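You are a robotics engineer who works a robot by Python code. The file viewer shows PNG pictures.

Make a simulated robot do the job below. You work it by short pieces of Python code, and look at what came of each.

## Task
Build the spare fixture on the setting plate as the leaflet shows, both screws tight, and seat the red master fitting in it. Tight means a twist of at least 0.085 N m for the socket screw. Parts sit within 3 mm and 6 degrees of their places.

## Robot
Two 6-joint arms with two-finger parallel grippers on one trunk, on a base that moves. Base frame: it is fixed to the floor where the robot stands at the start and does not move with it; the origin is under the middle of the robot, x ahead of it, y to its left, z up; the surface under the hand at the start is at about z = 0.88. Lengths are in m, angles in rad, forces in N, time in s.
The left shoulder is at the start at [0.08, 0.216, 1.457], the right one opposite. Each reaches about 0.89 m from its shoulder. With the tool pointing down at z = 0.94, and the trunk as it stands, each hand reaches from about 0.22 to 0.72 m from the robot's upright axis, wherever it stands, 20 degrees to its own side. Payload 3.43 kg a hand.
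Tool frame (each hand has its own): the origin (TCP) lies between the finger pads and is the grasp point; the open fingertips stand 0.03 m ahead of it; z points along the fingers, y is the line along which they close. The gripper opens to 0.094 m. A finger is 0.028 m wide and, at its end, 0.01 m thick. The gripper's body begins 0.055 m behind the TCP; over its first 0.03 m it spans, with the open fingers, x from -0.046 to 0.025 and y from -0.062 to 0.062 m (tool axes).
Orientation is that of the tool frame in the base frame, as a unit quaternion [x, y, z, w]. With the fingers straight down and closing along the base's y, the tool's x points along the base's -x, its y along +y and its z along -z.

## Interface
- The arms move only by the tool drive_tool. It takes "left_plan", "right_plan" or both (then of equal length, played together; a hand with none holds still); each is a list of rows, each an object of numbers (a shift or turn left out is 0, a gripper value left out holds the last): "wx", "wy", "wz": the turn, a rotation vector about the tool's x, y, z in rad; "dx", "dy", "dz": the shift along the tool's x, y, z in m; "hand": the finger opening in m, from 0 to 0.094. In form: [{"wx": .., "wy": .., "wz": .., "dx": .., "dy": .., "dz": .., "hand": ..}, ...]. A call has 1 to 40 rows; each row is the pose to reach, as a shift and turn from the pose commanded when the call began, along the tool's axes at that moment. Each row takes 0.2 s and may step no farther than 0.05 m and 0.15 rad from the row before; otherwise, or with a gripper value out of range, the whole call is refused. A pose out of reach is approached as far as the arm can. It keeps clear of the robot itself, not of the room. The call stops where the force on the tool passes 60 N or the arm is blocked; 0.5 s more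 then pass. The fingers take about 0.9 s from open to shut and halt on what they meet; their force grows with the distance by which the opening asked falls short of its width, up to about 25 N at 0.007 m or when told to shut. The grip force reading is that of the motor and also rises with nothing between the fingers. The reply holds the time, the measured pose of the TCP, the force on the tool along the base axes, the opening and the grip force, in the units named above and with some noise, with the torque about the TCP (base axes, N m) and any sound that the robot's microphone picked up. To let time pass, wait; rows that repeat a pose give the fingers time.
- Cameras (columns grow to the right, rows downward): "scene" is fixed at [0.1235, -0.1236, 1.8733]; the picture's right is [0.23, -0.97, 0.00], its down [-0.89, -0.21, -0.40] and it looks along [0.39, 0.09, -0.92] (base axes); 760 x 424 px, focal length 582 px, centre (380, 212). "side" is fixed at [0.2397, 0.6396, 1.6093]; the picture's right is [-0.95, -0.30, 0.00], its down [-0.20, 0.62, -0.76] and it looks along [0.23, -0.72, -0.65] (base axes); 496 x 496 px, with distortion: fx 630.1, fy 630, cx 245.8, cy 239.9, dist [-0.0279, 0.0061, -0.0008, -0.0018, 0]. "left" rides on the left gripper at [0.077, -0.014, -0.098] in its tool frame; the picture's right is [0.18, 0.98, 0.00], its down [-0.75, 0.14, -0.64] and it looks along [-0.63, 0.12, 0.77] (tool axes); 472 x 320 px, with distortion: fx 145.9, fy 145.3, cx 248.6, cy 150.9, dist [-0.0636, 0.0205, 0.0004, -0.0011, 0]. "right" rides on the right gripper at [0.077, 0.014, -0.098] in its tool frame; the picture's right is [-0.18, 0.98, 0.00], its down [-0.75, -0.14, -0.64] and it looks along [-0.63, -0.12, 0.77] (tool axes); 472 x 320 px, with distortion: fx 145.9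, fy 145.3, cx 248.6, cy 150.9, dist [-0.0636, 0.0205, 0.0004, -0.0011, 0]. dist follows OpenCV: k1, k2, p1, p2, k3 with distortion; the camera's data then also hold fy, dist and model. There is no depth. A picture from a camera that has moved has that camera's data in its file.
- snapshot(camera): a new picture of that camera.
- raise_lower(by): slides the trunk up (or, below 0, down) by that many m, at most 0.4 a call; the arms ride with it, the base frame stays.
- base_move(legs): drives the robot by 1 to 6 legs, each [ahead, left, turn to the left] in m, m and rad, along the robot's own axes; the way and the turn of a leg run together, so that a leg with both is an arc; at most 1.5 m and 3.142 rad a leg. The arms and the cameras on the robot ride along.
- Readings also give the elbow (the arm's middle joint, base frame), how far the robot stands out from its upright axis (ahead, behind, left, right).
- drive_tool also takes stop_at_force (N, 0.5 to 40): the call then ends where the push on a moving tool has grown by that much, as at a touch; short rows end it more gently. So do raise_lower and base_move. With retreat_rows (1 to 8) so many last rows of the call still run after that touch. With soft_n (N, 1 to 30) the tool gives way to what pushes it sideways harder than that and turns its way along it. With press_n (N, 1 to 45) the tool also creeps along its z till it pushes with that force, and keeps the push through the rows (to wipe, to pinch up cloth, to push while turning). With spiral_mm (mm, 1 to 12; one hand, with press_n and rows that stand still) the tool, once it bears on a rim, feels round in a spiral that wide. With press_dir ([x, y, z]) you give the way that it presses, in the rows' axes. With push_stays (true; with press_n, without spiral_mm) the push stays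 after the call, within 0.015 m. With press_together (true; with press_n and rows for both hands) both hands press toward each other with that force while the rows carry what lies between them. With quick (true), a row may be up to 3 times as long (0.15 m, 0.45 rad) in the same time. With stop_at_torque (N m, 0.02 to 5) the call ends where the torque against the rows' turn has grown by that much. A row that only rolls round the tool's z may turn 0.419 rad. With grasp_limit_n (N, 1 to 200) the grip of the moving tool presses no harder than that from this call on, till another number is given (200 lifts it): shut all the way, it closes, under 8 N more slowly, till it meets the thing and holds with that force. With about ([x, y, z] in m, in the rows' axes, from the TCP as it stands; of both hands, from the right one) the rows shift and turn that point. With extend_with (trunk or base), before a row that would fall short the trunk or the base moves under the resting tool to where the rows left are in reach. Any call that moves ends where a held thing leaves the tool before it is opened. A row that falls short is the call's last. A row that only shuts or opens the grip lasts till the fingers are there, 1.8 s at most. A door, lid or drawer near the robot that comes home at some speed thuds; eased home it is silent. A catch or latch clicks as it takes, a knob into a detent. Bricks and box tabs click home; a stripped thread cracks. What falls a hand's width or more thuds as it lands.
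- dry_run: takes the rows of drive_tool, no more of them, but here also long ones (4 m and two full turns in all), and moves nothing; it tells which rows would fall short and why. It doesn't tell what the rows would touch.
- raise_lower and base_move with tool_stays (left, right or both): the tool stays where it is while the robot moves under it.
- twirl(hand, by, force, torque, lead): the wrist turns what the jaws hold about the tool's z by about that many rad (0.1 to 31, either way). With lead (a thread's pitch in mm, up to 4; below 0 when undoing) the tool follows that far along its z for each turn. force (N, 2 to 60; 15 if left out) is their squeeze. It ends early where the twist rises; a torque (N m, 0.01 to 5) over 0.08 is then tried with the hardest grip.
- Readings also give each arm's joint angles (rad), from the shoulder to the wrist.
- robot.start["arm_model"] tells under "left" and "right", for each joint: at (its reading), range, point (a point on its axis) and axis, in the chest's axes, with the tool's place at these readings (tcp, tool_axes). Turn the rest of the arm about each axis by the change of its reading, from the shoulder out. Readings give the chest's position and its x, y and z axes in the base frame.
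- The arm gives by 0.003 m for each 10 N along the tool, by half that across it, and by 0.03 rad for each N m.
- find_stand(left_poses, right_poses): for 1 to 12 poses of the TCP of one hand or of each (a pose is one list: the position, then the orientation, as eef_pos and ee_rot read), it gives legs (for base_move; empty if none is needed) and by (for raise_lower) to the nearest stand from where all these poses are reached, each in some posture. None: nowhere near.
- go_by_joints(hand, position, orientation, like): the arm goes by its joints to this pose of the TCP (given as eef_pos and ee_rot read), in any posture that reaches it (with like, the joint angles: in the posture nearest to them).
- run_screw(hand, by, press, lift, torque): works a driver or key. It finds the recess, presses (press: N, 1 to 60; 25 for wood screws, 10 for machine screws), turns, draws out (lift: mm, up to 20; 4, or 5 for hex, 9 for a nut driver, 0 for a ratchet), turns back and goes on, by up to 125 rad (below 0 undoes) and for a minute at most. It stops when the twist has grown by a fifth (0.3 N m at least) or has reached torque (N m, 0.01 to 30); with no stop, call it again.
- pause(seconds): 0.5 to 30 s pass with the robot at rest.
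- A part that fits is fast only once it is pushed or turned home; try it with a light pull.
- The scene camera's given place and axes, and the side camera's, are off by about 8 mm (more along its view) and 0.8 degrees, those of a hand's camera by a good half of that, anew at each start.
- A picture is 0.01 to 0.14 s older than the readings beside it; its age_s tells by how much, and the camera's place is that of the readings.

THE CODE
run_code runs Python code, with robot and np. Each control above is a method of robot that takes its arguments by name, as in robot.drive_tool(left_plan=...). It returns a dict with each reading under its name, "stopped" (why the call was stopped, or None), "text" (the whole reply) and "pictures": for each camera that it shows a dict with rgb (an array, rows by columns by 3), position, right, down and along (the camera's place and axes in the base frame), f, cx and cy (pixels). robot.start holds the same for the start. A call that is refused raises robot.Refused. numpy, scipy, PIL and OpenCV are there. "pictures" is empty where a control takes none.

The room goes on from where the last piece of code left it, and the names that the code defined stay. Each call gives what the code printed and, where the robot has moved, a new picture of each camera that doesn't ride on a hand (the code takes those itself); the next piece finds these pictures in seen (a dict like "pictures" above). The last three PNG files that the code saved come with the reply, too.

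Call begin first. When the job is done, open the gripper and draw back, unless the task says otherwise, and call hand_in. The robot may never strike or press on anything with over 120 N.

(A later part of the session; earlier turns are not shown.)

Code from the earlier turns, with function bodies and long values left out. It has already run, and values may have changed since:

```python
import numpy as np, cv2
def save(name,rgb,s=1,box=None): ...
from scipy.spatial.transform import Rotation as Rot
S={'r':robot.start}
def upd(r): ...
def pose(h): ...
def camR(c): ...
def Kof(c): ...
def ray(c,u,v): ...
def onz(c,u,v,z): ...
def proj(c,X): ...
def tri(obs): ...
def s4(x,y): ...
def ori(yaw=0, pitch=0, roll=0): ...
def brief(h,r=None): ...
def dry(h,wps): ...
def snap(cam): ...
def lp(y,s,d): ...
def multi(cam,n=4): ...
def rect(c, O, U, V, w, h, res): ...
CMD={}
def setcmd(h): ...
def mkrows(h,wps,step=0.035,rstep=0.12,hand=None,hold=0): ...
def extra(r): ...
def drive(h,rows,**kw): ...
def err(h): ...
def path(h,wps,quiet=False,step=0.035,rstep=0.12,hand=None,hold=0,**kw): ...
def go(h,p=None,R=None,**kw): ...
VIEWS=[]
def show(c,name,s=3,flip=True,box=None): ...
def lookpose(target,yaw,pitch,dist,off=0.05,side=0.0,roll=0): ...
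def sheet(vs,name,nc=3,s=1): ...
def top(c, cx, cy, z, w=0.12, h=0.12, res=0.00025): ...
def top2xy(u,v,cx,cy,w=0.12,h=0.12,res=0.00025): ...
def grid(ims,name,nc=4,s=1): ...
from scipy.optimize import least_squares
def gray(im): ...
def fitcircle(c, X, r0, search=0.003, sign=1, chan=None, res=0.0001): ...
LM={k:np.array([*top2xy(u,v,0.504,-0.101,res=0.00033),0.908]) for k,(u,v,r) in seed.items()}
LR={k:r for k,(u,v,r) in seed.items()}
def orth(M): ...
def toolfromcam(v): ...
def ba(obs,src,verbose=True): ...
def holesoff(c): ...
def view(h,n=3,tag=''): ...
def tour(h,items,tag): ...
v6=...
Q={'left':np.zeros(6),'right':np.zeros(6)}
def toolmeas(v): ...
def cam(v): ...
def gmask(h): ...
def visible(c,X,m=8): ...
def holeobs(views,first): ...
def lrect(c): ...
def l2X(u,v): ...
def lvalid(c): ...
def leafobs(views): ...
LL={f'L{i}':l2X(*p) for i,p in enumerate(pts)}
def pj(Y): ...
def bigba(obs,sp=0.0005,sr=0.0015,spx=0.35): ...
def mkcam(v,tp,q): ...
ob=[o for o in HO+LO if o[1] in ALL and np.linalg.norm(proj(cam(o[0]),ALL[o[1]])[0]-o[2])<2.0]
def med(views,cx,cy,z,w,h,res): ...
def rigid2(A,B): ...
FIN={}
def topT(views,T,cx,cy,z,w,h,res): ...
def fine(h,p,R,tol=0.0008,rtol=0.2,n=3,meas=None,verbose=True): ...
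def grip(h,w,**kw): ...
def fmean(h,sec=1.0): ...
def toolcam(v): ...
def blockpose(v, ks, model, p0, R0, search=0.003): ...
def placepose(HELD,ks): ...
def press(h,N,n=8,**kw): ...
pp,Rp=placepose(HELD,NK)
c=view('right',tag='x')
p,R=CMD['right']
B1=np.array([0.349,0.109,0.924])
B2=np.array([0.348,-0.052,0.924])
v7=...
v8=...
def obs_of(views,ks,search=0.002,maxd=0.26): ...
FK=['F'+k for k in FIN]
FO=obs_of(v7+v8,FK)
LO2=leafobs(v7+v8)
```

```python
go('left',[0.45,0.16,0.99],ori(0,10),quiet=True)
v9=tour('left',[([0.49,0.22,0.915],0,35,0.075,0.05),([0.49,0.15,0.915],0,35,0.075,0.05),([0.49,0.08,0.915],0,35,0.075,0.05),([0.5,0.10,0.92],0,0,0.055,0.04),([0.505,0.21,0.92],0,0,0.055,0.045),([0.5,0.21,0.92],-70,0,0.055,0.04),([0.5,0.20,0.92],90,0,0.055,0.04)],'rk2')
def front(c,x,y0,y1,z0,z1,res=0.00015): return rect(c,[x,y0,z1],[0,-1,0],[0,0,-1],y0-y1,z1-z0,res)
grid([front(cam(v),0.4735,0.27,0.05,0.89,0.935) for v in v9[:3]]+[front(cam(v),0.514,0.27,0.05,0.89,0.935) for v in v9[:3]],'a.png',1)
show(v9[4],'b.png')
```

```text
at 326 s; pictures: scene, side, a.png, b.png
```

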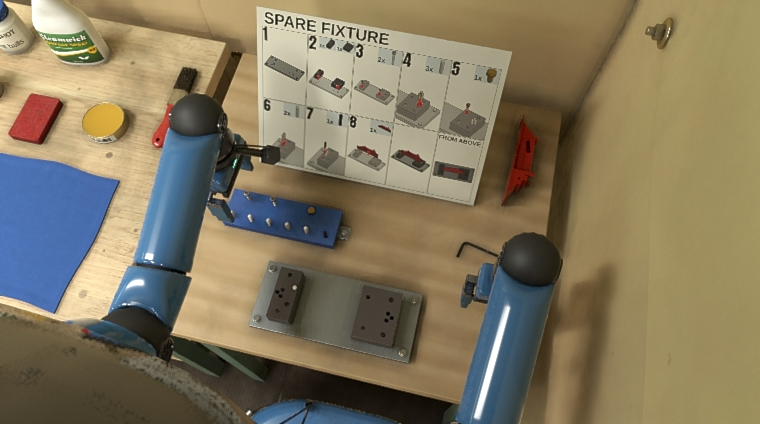

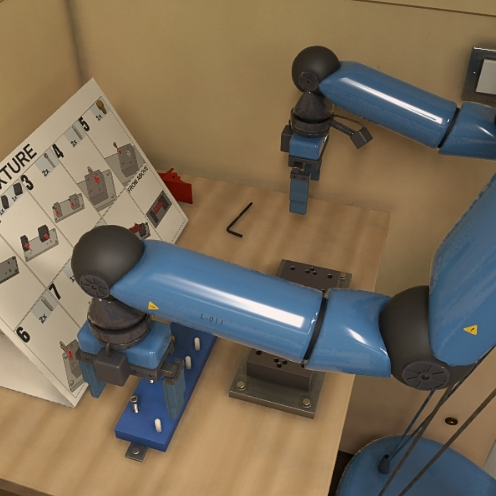

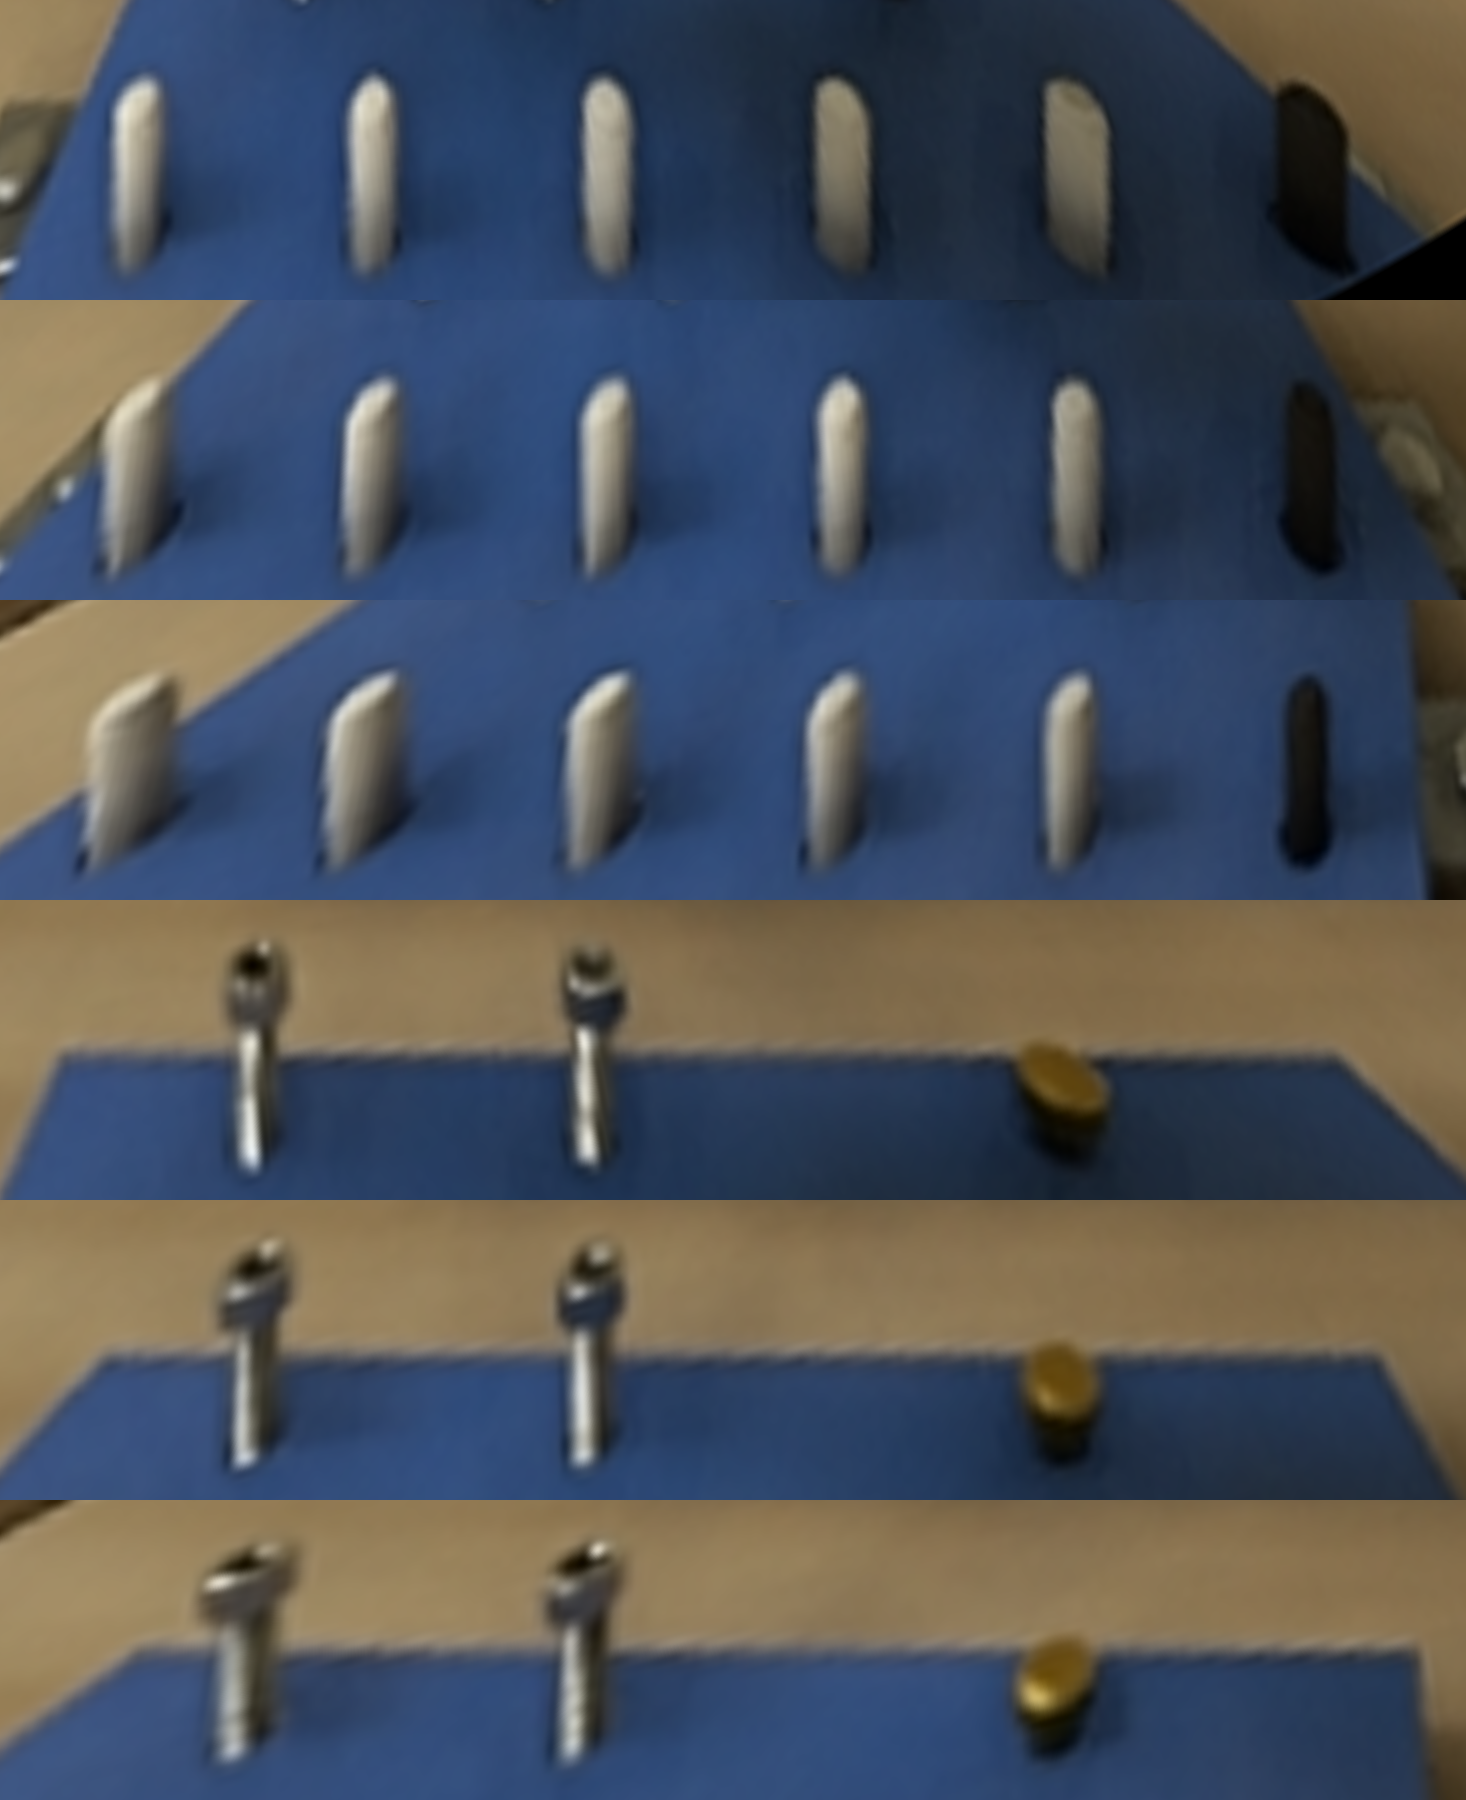

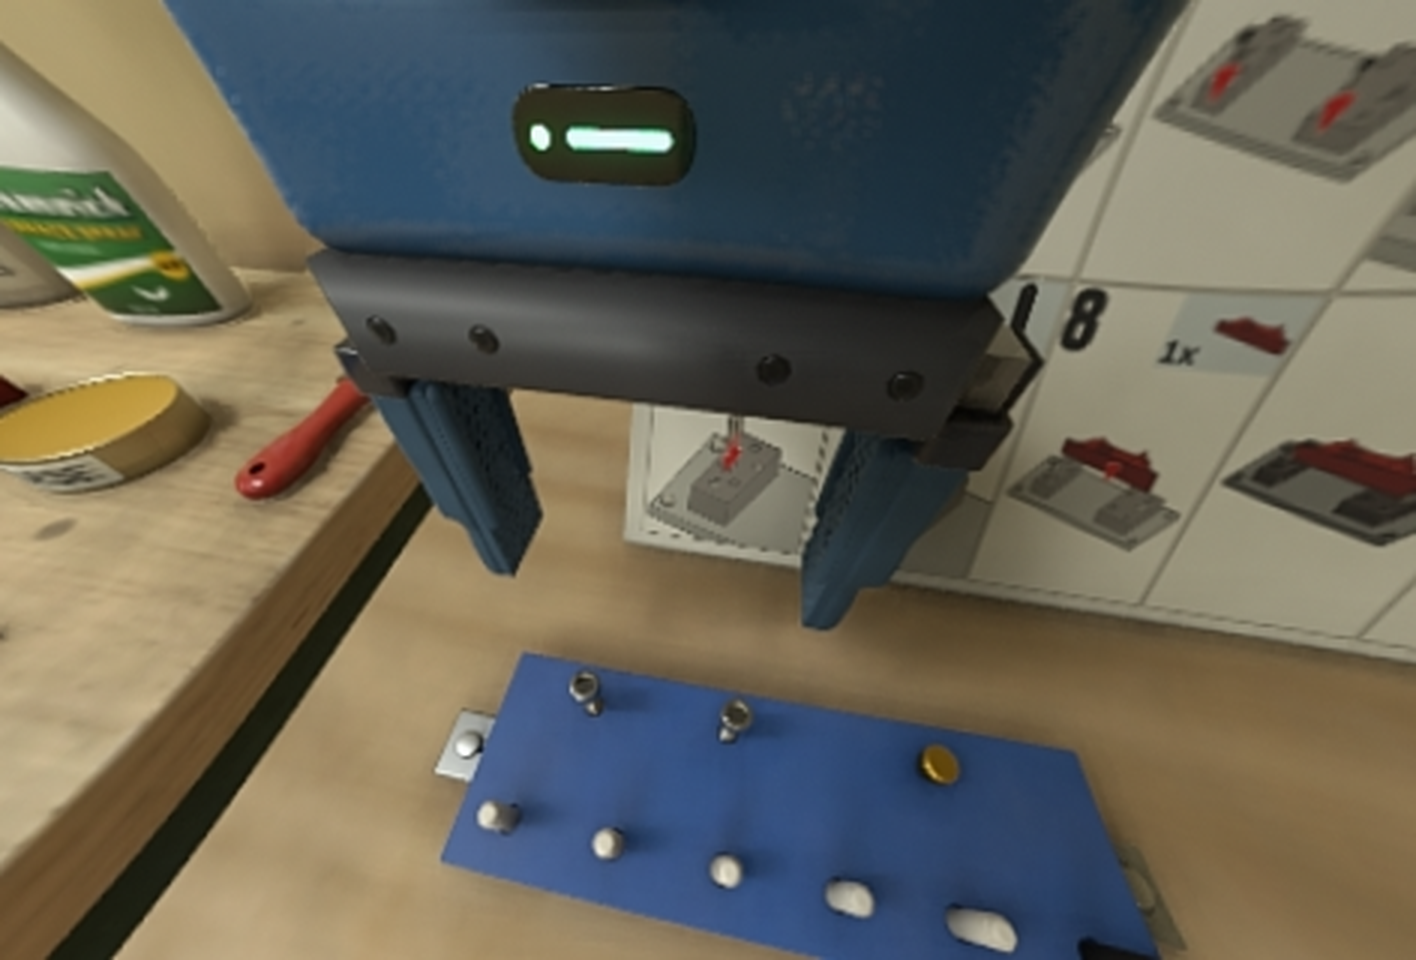

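```python
RKV=v6+v9
def locate(views,X,r,sign=1,chan=None,search=0.0025,maxang=32,it=2,rmsmax=0.0005):
    X=np.array(X,float)
    for _ in range(it):
        o=[];rs=[]
        for v in views:
            c=cam(v); d=c['position']-X
            if not visible(c,X) or np.degrees(np.arccos(d[2]/np.linalg.norm(d)))>maxang: continue
            f=fitcircle(c,X,r,search,sign,chan)
            if f and f['rms']<rmsmax: o.append((c,*f['uv'])); rs.append(f['r'])
        if len(o)<2: return X,len(o),None,None
        X,e=tri(o)
    return X,len(o),np.round(np.mean(rs)*2000,1),np.round(np.sqrt(np.mean(np.square(e))),2)
yel=lambda im:(im[...,0]-im[...,2])/50
for y in (0.2315,0.1812): print('screw',locate(RKV,[0.514,y,0.9255],0.0024,maxang=40))
print('brass',locate(RKV,[0.5135,0.111,0.909],0.0052,-1,yel,maxang=45))
PY=[0.2493,0.2142,0.1788,0.1437,0.1087,0.0738]
for y in PY[:5]: print('pin',locate(RKV,[0.4735,y,0.919],0.003,-1,maxang=22))
near=[v9[3],v9[4],v9[5],v9[6],v6[1],v6[3]]
grid([top(cam(v),0.494,0.16,0.9255,0.22,0.06,0.00016) for v in near],'a.png',1)
def sidev(c,y,x0,x1,z0,z1,res=0.00015): return rect(c,[x0,y,z1],[np.sign(x1-x0),0,0],[0,0,-1],abs(x1-x0),z1-z0,res)
grid([sidev(cam(v),y,0.46,0.53,0.89,0.935,0.0002) for v,y in ((v6[5],0.2315),(v6[5],0.2493),(v6[5],0.2142),(v8[2],0.1812),(v8[2],0.1788),(v8[2],0.1087),(v9[5],0.0738),(v9[5],0.111))],'b.png',4)
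```

```text
screw (array([0.5136, 0.2316, 0.9258]), 6, np.float64(5.6), np.float64(0.64))
screw (array([0.5135, 0.1815, 0.926 ]), 8, np.float64(5.4), np.float64(0.41))
brass (array([0.5134, 0.1113, 0.9095]), 7, np.float64(11.4), np.float64(0.33))
pin (array([0.4734, 0.2497, 0.9187]), 2, np.float64(5.6), np.float64(0.09))
pin (array([0.4735, 0.2141, 0.9202]), 4, np.float64(5.8), np.float64(0.43))
pin (array([0.4737, 0.1791, 0.9221]), 5, np.float64(5.3), np.float64(0.49))
pin (array([0.4736, 0.1444, 0.922 ]), 5, np.float64(5.4), np.float64(0.33))
pin (array([0.4732, 0.1098, 0.9224]), 4, np.float64(5.8), np.float64(0.32))
at 326 s; pictures: b.png
```

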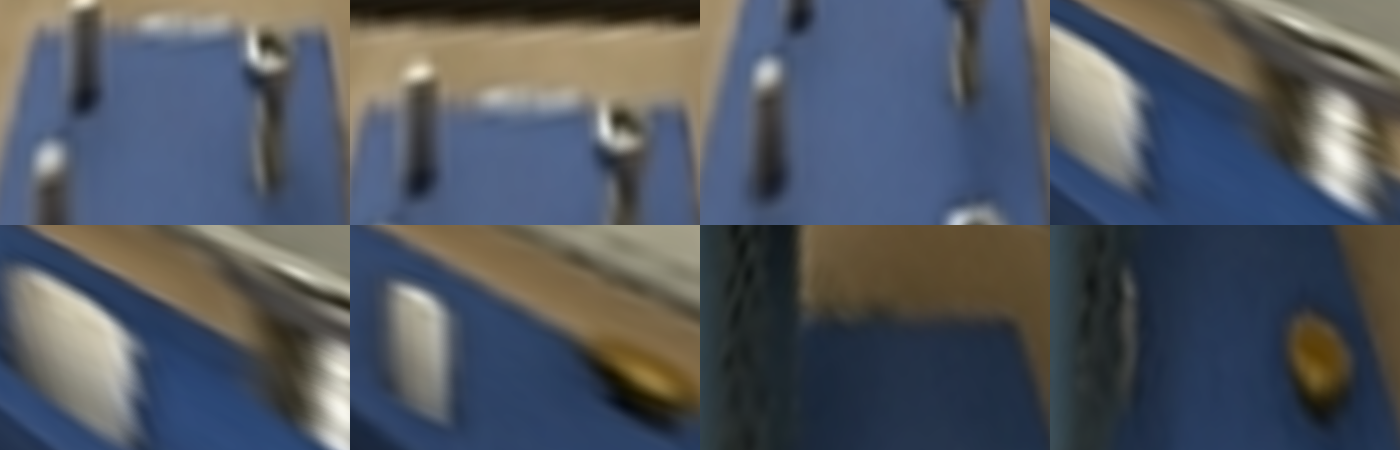

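```python
def box(x0,x1,y0,y1,z0,z1): return np.array([[x,y,z] for x in(x0,x1) for y in(y0,y1) for z in(z0,z1)])
def fmask(v,w,heldlen=0,heldr=0.005):
    h=v['hand']; c=toolcam(v); m=np.zeros((320,472),np.uint8)
    if h=='right': poly=[(40,0),(395,0),(392,20),(345,95),(338,135),(266,142),(176,156),(110,165),(106,112),(44,20)]
    else: poly=[(50,0),(400,0),(342,95),(354,120),(340,155),(270,146),(176,132),(110,128),(98,84)]
    cv2.fillPoly(m,[np.array([(471-x,319-y) for x,y in poly])],1)
    bs=[]
    for s_ in(1,-1): bs+=[box(-.0145,.0145,s_*w/2,s_*(w/2+.0105),0,.0305),box(-.0145,.0145,s_*w/2,s_*(w/2+.021),-.055,.013)]
    if heldlen: bs.append(box(-heldr,heldr,-heldr,heldr,0.02,0.03+heldlen))
    for b in bs: cv2.fillConvexPoly(m,cv2.convexHull(np.round(proj(c,b)).astype(np.int32)),1)
    return cv2.dilate(m,np.ones((9,9),np.uint8))
FREE=set(FK)
def loc(v,ks=None,heldlen=0,verbose=False,search=0.002):
    tp=toolmeas(v); c=mkcam(v,tp,Q[v['hand']]); m=fmask(v,v.get('w',S['r'][v['hand']+'_grip_width']),heldlen); o=[]
    for k in (ks or sorted(FREE)):
        Y=(LM[k]-c['position'])@camR(c)
        if Y[2]<0.03 or abs(Y[0]/Y[2])>1.6 or np.linalg.norm(Y)>0.27: continue
        u,w=proj(c,LM[k])[0]
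        if not(8<u<464 and 8<w<312) or m[int(w),int(u)]: continue
        f=fitcircle(c,LM[k],LR[k],search)
        if f and f['rms']<0.00045 and abs(f['r']-LR[k])<0.0007 and f['score']>0.12: o.append((k,f['uv']))
    v['nloc']=len(o)
    if len(o)<2: return tp
    M=np.array([LM[k] for k,_ in o]); uv=np.array([u for _,u in o])
    def mk(x): return tp[0]+x[:3],Rot.from_rotvec(x[3:])*tp[1]
    s=least_squares(lambda x:np.r_[((proj(mkcam(v,mk(x),Q[v['hand']]),M)-uv)/0.25).ravel(),x[:3]/0.0006,x[3:]/0.001],np.zeros(6),loss='soft_l1',x_scale=1e-3)
    if verbose: print('  loc',[k for k,_ in o],'rms',np.round(np.sqrt(np.mean(s.fun[:-6]**2))*.25,2),'d',np.round(s.x[:3]*1000,2))
    v['fit']=mk(s.x); return v['fit']
def fine(h,p,R,tol=0.0006,rtol=0.25,n=4,meas=None,verbose=True,gain=0.8):
    p=np.array(p,float)
    for i in range(n+1):
        v=view(h,2,tag='f'); VIEWS.pop()
        pm,Rm=(meas or toolmeas)(v); CMD[h]=(pm,Rm)
        e=pm-p; er=np.degrees((Rm*R.inv()).as_rotvec())
        if verbose: print('  fine',np.round(e*1000,2),np.round(er,2),v.get('nloc',''))
        if (np.abs(e[:2]).max()<tol and abs(e[2])<max(tol,0.001) and np.abs(er).max()<rtol) or i==n: break
        g=1 if i==0 else gain
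        go(h,pm-g*e,R if np.abs(er).max()>rtol*0.7 else Rm,quiet=True); CMD[h]=(p,R)
    return v
path('left',[([0.45,0.12,1.0],ori(0)),([0.352,-0.035,0.985],ori(0)),([0.352,-0.035,0.965],ori(0))],hand=0.0)
v=fine('left',[0.352,-0.035,0.962],ori(0),meas=lambda v:loc(v,verbose=True),n=2)
go('left',[0.352,-0.035,0.950],None,step=0.001,stop_at_force=2.5)
press('left',3)
v=view('left'); print(loc(v,verbose=True)[0],toolmeas(v)[0],fmean('left'))
m=fmask(v,0.0); im=v['rgb'].copy(); im[(m>0)&(cv2.erode(m,np.ones((3,3),np.uint8))==0)]=(255,0,0); save('a.png',np.ascontiguousarray(im[::-1,::-1]),3)
p,R=CMD['left']; go('left',p+[0,0,0.02],R)
```

```text
t=330.3 left p=[ 0.3536 -0.0334  0.9651] z=[-0.006 -0.002 -1.   ] yaw=0.3 F=[0.8, 0.5, 0.8] T=[0.03, 0.04, -0.01] w=0.0 gf=19.7 stop=None
     err mm/deg [1.6 1.6 0.1] [-0.11  0.34  0.34]
  loc ['FnD1', 'FnP1', 'FnP2', 'FnP3', 'FnS', 'FwD2', 'FwP1', 'FwP2', 'FwP3', 'FwS'] rms 0.1 d [-0.35  0.55 -0.53]
  fine [0.99 2.55 2.25] [-0.09  0.36  0.28] 10
  loc ['FnD1', 'FnD2', 'FnP1', 'FnP2', 'FnP3', 'FnS', 'FwD2', 'FwP1', 'FwP2', 'FwP3', 'FwS'] rms 0.16 d [-0.36  0.12  0.03]
  fine [ 0.21 -0.14 -1.02] [-0.01 -0.13 -0.2 ] 11
  loc ['FnD1', 'FnD2', 'FnP1', 'FnP2', 'FnS', 'FwD1', 'FwD2', 'FwP1', 'FwP2', 'FwP3', 'FwS'] rms 0.13 d [-0.67  0.75  0.49]
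  fine [-0.96  0.5  -0.23] [-0.02 -0.12 -0.24] 11
  >> ["stopped in row 11 (left hand): the force on the tool changed by as much as was asked; the commanded pose now lies on the row's line, as far along as the tool got"]
t=335.4 left p=[ 0.3531 -0.0365  0.9551] z=[ 0.002 -0.    -1.   ] yaw=-0.2 F=[0.0, -0.8, 1.4] T=[-0.04, 0.02, -0.01] w=0.0 gf=20.3 stop=stopped in row 11 (left hand): the force on the tool changed by as much as was asked; the commanded pose now lies on the row's line, as far along as the tool got
     err mm/deg [0. 0. 0.] [0. 0. 0.]
t=337.2 left p=[ 0.3531 -0.0364  0.9551] z=[ 0.002 -0.    -1.   ] yaw=-0.2 F=[1.1, -2.2, 2.5] T=[-0.06, 0.04, -0.02] w=0.0 gf=20.0 stop=None
  loc ['FnD1', 'FnD2', 'FnP1', 'FnS', 'FwD2', 'FwP1', 'FwP2', 'FwP3', 'FwS'] rms 0.09 d [-0.03  0.45 -0.2 ]
[ 0.3531 -0.0355  0.9544] [ 0.3531 -0.0359  0.9546] (array([-0.1, -1.6,  3.3]), array([-0.06,  0.05, -0.01]))
t=339.5 left p=[ 0.3532 -0.0352  0.9738] z=[ 0.002 -0.    -1.   ] yaw=-0.2 F=[0.4, -0.4, -0.1] T=[0.01, 0.02, 0.0] w=0.0 gf=19.3 stop=None
     err mm/deg [ 0.1  1.2 -1.3] [0. 0. 0.]
at 340 s; pictures: scene, side, a.png
```

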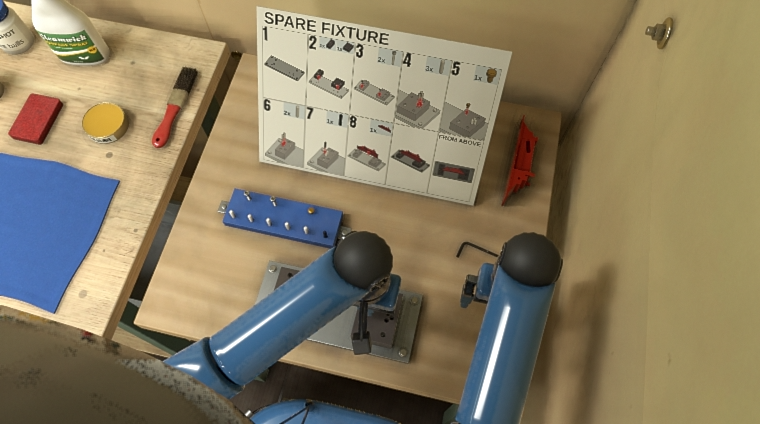

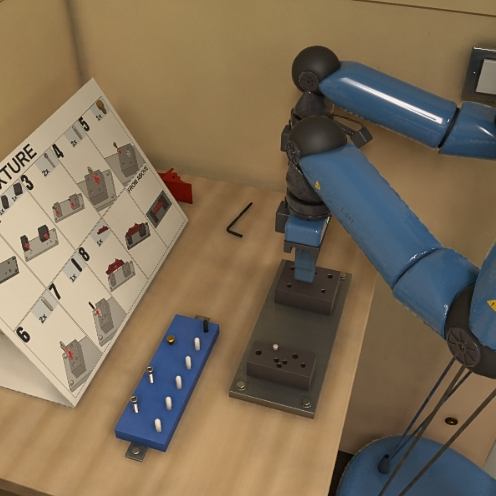

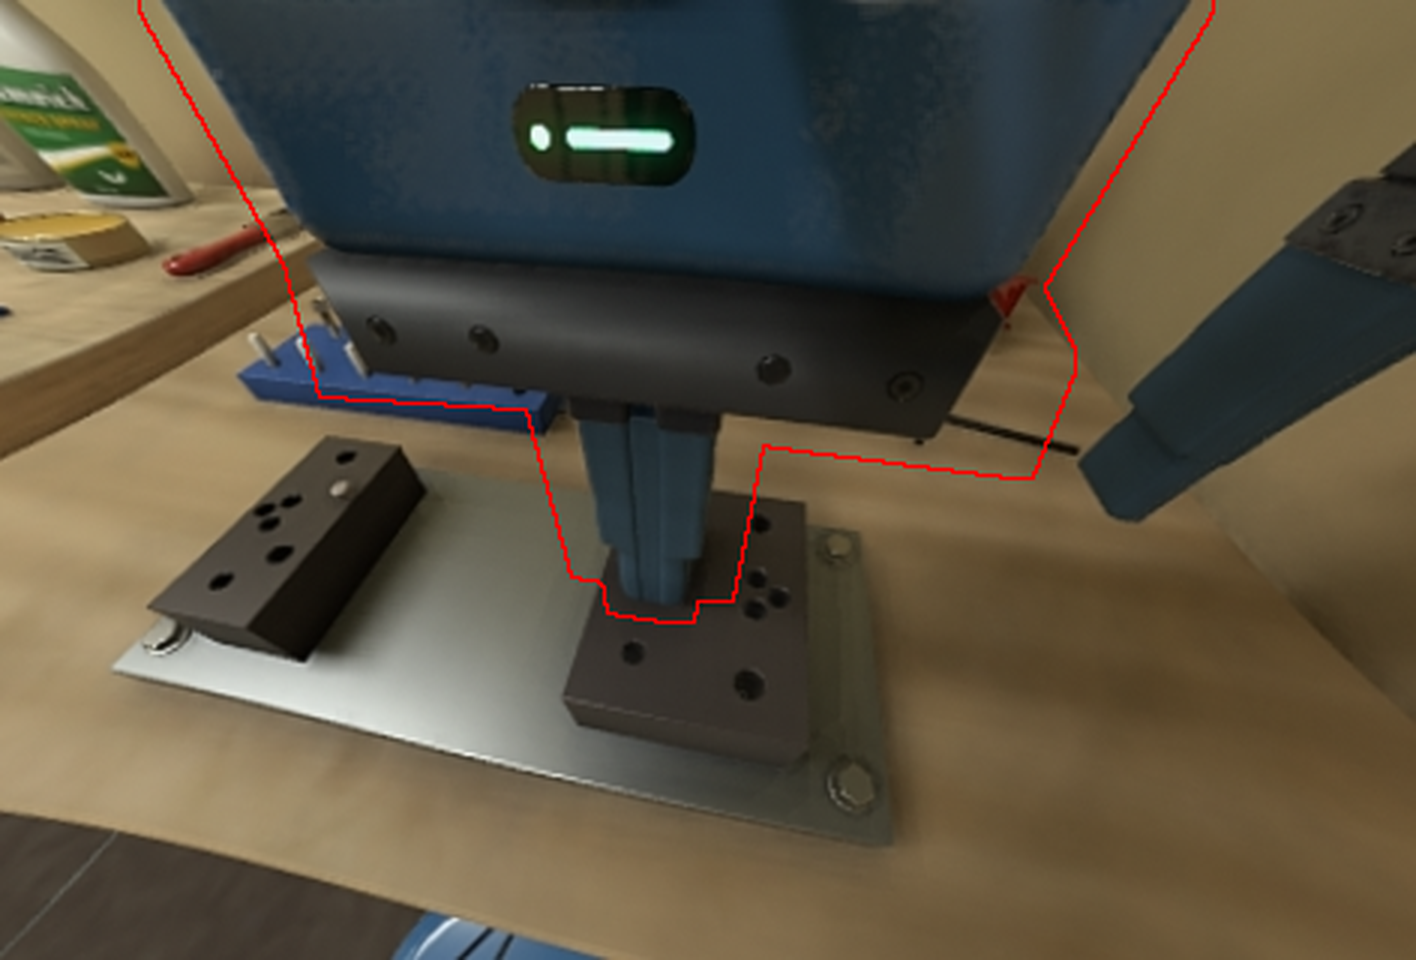

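```python
TIP=0.0293
def bycircle(X,r,sign=1,chan=None,search=0.003):
    def m(v):
        tp=toolmeas(v); f=fitcircle(mkcam(v,tp,Q[v['hand']]),X,r,search,sign,chan)
        if not f: print('   (not seen)'); return tp
        d=np.array(X)-f['P']; v['nloc']=f"seen {np.round(d[:2]*1000,2)} d={f['r']*2000:.1f} rms={f['rms']*1000:.2f}"
        return tp[0]+0.75*d,tp[1]
    return m
def zoom(v,name,half=(45,40),s=10,at=(0,0,0.035)):
    u,w=proj(toolcam(v),at)[0]; u=int(u);w=int(w)
    a=v['rgb'][max(0,w-half[1]):w+half[1],u-half[0]:u+half[0]][::-1,::-1]
    if name: save(name,np.ascontiguousarray(a),s)
    return a
SC=[np.array([0.5135,0.1815,0.926]),np.array([0.5135,0.2316,0.926])]
X=SC[0]
path('left',[([0.40,0.05,0.99],ori(0)),([X[0],X[1],0.985],ori(0)),([X[0],X[1],0.963],ori(0))],hand=0.026)
v=fine('left',[X[0],X[1],0.961],ori(0),meas=bycircle(X,0.0026))
zoom(v,'a.png')
```

```text
t=341.8 left p=[0.5112 0.1817 0.9623] z=[-0.004  0.004 -1.   ] yaw=0.2 F=[-0.3, -0.7, -1.0] T=[0.01, 0.04, 0.03] w=0.0262 gf=0.0 stop=None
     err mm/deg [-2.3  0.2 -0.7] [0.23 0.23 0.23]
  fine [-2.96 -0.3  -0.3 ] [0.25 0.22 0.22] seen [-1.08 -2.09] d=4.1 rms=0.44
  fine [2.01 1.11 0.14] [0.24 0.16 0.22] seen [0.42 0.07] d=5.3 rms=0.22
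  fine [0.51 0.2  0.65] [-0.23  0.11 -0.31] seen [ 0.62 -1.02] d=5.5 rms=0.23
  fine [0.03 1.16 0.56] [-0.13 -0.42  0.21] seen [ 0.38 -0.53] d=5.3 rms=0.31
  fine [-1.44 -1.18 -0.16] [ 0.1   0.07 -0.05] seen [-2.35 -2.29] d=4.0 rms=0.43
at 346 s; pictures: scene, side, a.png
```

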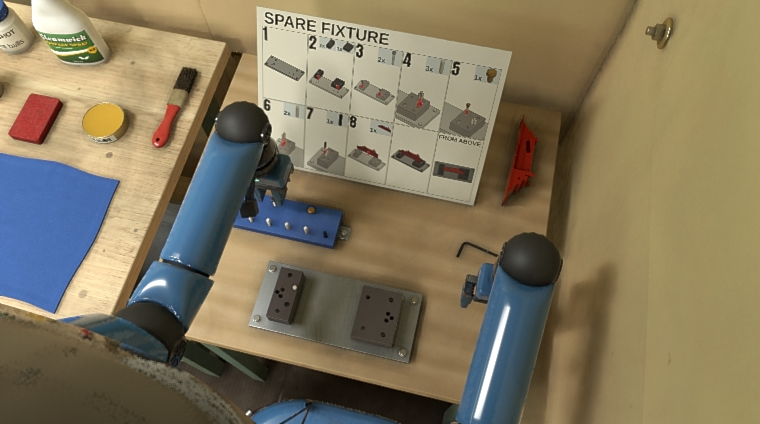

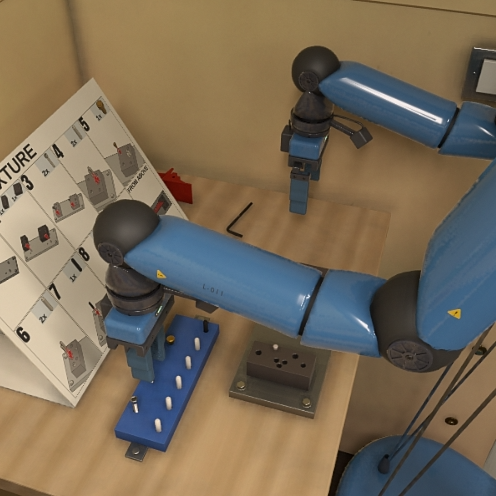

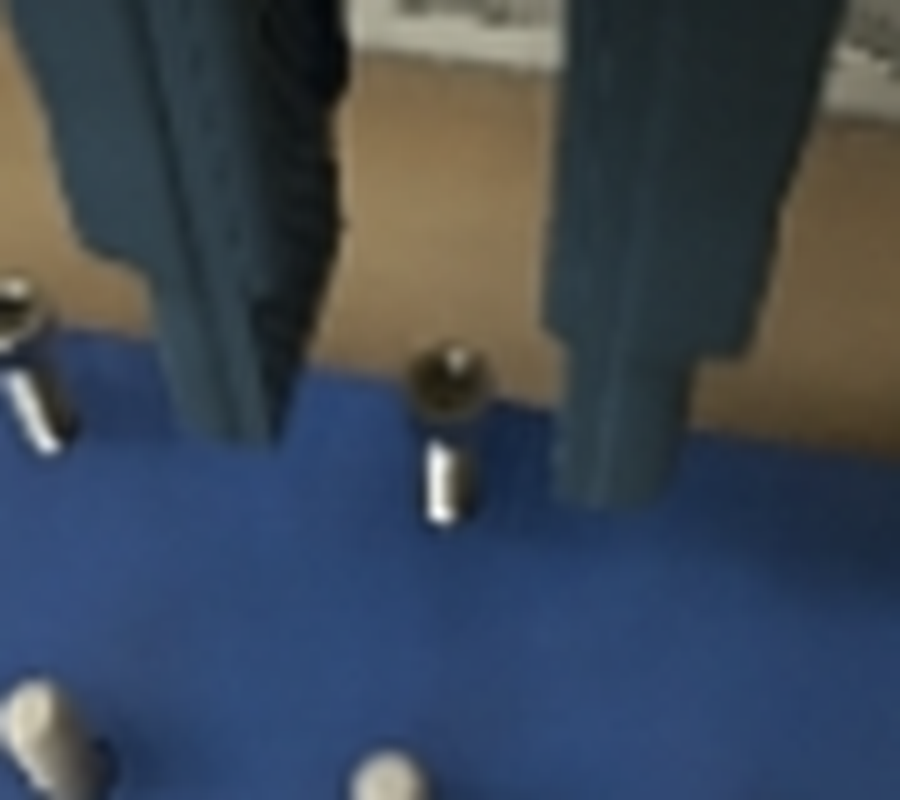

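```python
setcmd('left'); CMD['left']=toolmeas(v)
go('left',[X[0],X[1],0.926-0.0075+TIP],ori(0),step=0.004,stop_at_force=4)
v=view('left'); print((toolmeas(v)[0]-[X[0],X[1],0.926+TIP])*1000); z1=zoom(v,None)
grip('left',0.0); print(fmean('left'))
v=view('left'); z2=zoom(v,None)
p,R=CMD['left']; go('left',p+[0,0,0.03],R,step=0.004,stop_at_force=8)
p,R=CMD['left']; go('left',p+[0,0,0.02],R)
v=view('left'); z3=zoom(v,None)
grid([z1,z2,z3],'a.png',3,6)
```

```text
t=347.8 left p=[0.5135 0.1805 0.9473] z=[-0.002  0.002 -1.   ] yaw=-0.1 F=[-0.3, 0.3, 1.0] T=[-0.04, -0.04, -0.04] w=0.0262 gf=0.2 stop=None
     err mm/deg [ 0.  -1.  -0.5] [ 0.11  0.11 -0.11]
[-0.7669 -1.1888 -8.518 ]
t=349.0 left p=[0.5137 0.1806 0.9472] z=[-0.002  0.002 -1.   ] yaw=-0.1 F=[-1.0, 0.1, -0.2] T=[-0.01, 0.02, 0.0] w=0.0091 gf=24.9 stop=None
(array([ 0.2,  0.1, -0.5]), array([ 0.03,  0.  , -0.03]))
t=352.5 left p=[0.5141 0.1809 0.9784] z=[-0.002  0.002 -1.   ] yaw=-0.1 F=[-0.4, -0.2, 0.1] T=[-0.01, -0.02, 0.0] w=0.0091 gf=25.1 stop=None
     err mm/deg [ 0.6 -0.6  0.6] [ 0.11  0.11 -0.11]
t=353.0 left p=[0.5117 0.1809 0.9975] z=[-0.002  0.002 -1.   ] yaw=-0.1 F=[-0.8, 0.2, -0.6] T=[0.0, 0.0, 0.04] w=0.0091 gf=25.2 stop=None
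     err mm/deg [-1.8 -0.6 -0.3] [ 0.11  0.11 -0.11]
at 354 s; pictures: scene, side, a.png
```

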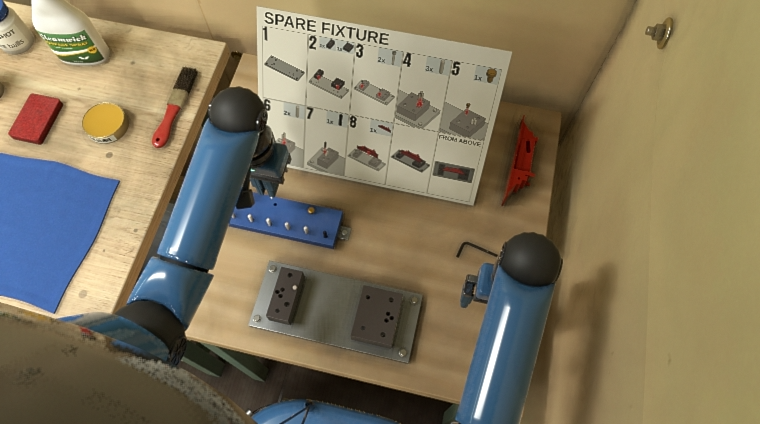

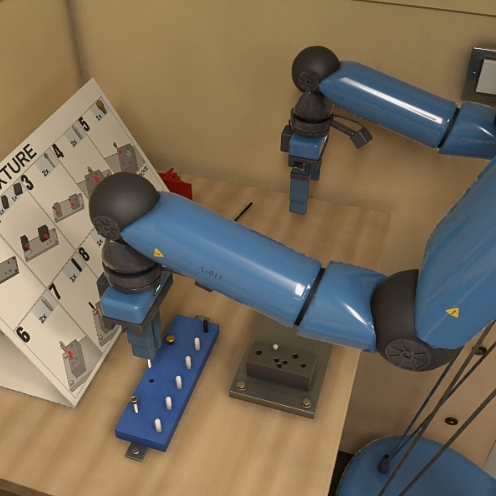

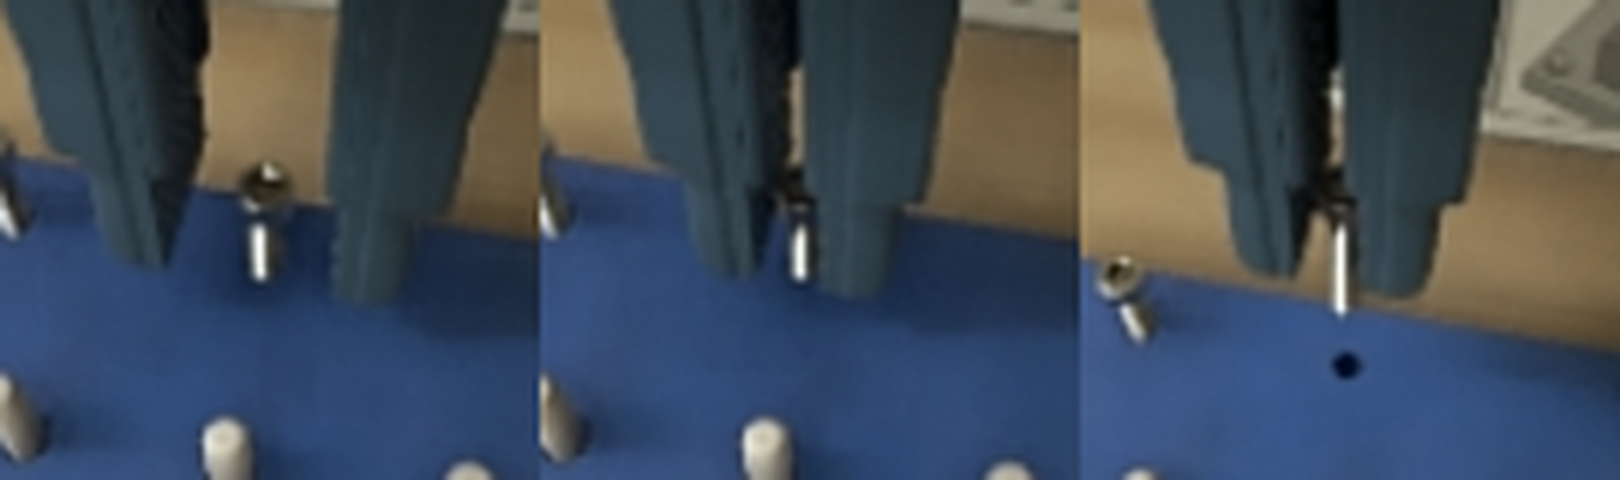

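```python
H=LM['FnS'].copy()
wps=[([0.45,0.13,1.015],ori(0)),([0.40,0.06,1.005],ori(0))]
print(dry('left',wps)); path('left',wps)
wr=[([0.40,-0.15,0.99],ori(90,0)),([0.40,-0.035,0.985],ori(90,45))]
print(dry('right',wr)); path('right',wr)
vr=view('right',4); vl=view('left',4); show(vr,'a.png')
pl,Rl=toolmeas(vl)
def toolslice(c,p,R,x0=0.025,z0=0.0,z1=0.08,res=0.0001):
    # plane y_tool=0; columns along -x_tool, rows along +z_tool
    return rect(c,p+R.apply([x0,0,z0]),R.apply([-1,0,0]),R.apply([0,0,1]),2*x0,z1-z0,res)
grid([toolslice(cam(vr),pl,Rl),toolslice(multi('side',4),pl,Rl),toolslice(cam(vl),pl,Rl)],'b.png',3)
```

```text
every row is in reach
t=355.2 left p=[0.399  0.0594 1.0058] z=[-0.002  0.    -1.   ] yaw=0.0 F=[0.3, -1.4, -0.5] T=[-0.04, 0.03, -0.01] w=0.0091 gf=24.3 stop=None
     err mm/deg [-1.  -0.6  0.8] [-0.    0.11 -0.  ]
every row is in reach
t=359.7 right p=[ 0.4    -0.0376  0.981 ] z=[ 0.0012  0.7112 -0.703 ] yaw=90.7 F=[0.1, 0.0, 0.5] T=[0.01, 0.02, -0.01] w=0.0938 gf=0.0 stop=None
     err mm/deg [ 0.  -2.6 -4. ] [ 0.33 -0.38  0.28]
at 361 s; pictures: scene, side, a.png, b.png
```

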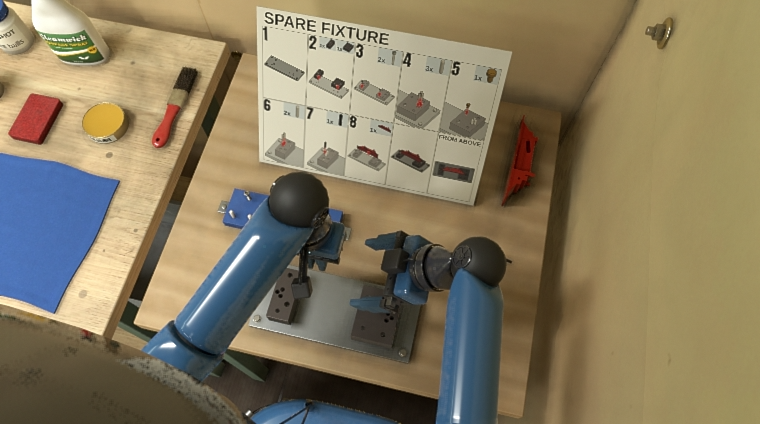

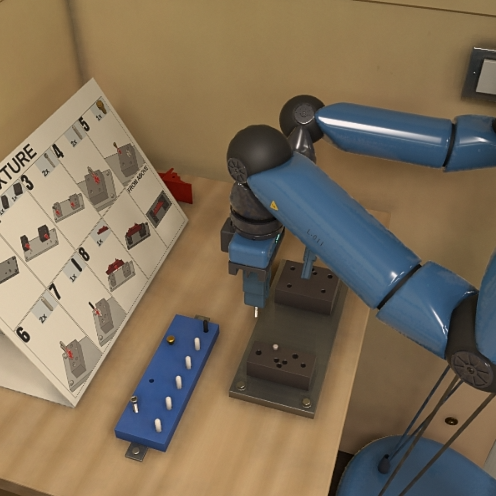

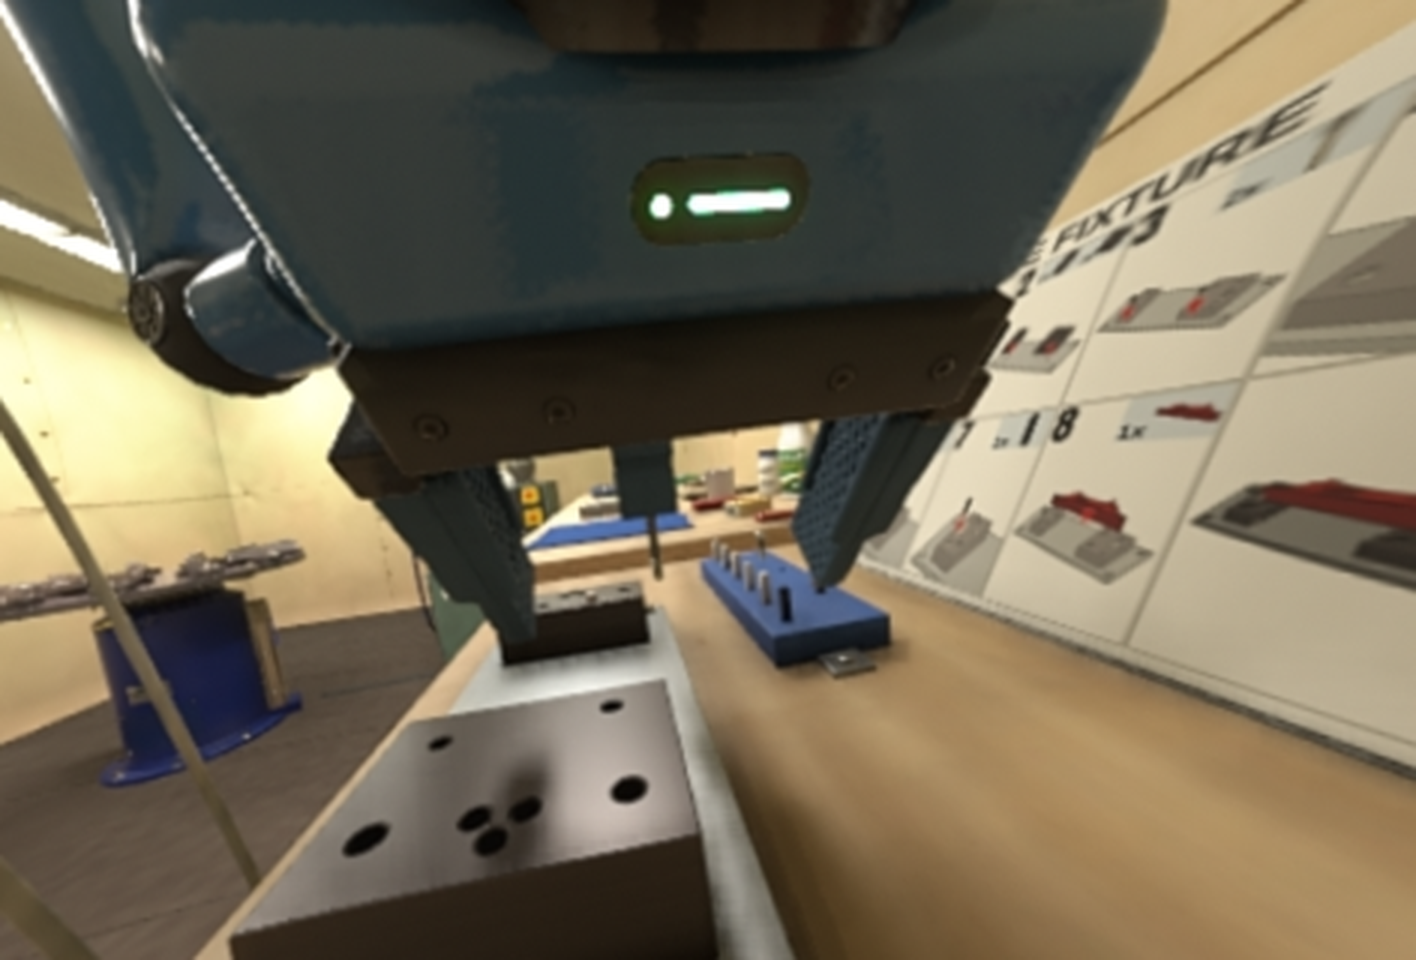

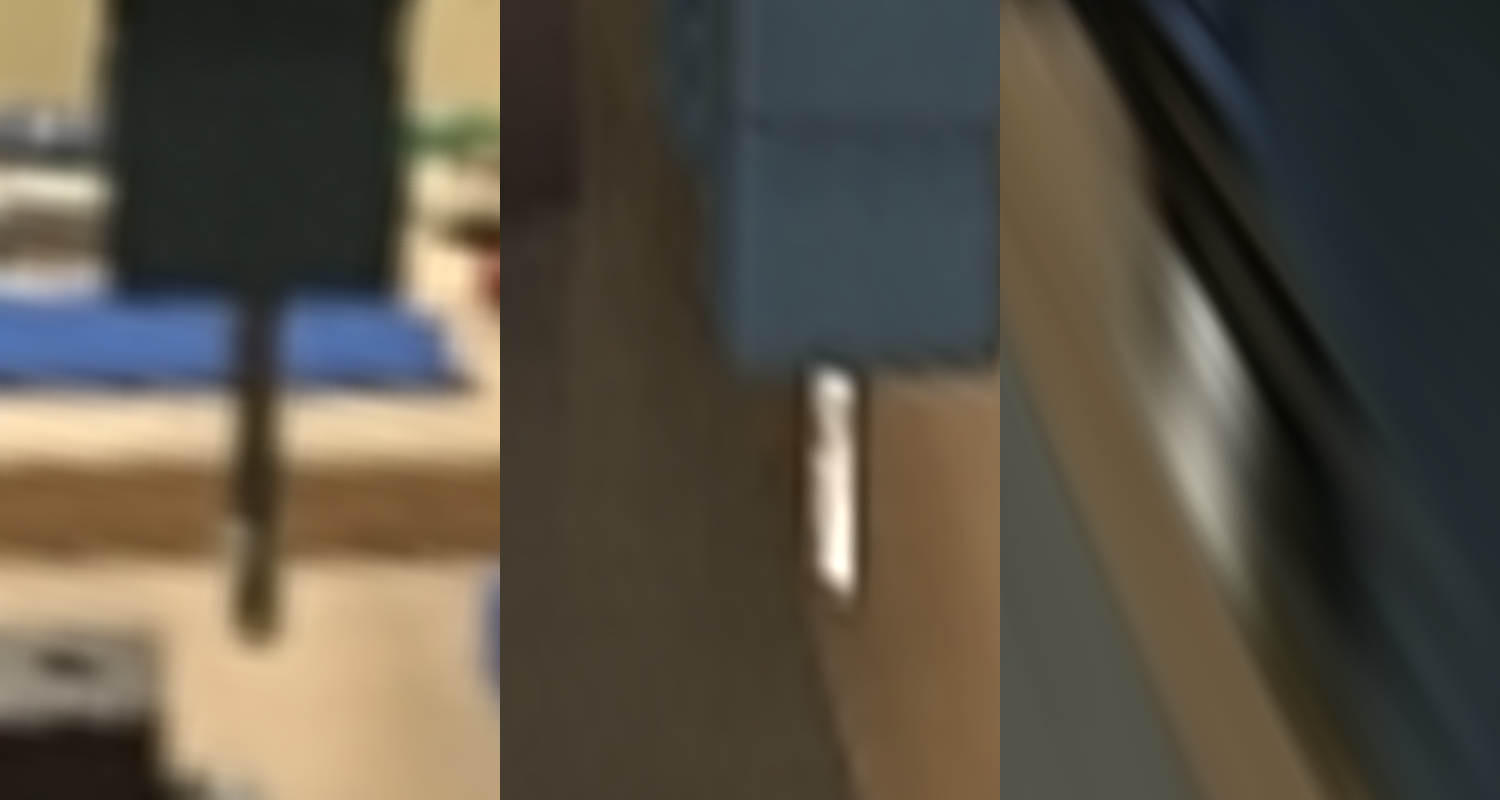

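```python
go('right',[0.37,-0.085,0.99],ori(90,35),quiet=True)
SL=0.064
wps=[([H[0],H[1],1.003],ori(0)),([H[0],H[1],H[2]+SL+0.003],ori(0))]
print(dry('left',wps)); path('left',wps,step=0.02)
v=fine('left',[H[0],H[1],H[2]+SL+0.003],ori(0),tol=0.0004,meas=lambda v:loc(v,heldlen=0.035))
zoom(v,'a.png',at=(0,0,0.05))
```

```text
every row is in reach
t=363.4 left p=[0.3172 0.1109 0.9921] z=[-0.004  0.    -1.   ] yaw=-0.1 F=[0.1, 0.6, 0.1] T=[0.01, 0.01, 0.01] w=0.0091 gf=24.8 stop=None
     err mm/deg [-0.46 -1.44 -0.27] [-0.    0.23 -0.11]
  fine [-1.02 -0.58 -0.59] [ 0.04  0.1  -0.04] 6
  fine [0.54 0.52 0.12] [ 0.03  0.14 -0.09] 5
  fine [-0.21 -0.62 -0.21] [ 0.04  0.15 -0.09] 5
  fine [-0.32  0.22  0.64] [ 0.06  0.18 -0.1 ] 3
at 367 s; pictures: scene, side, a.png
```

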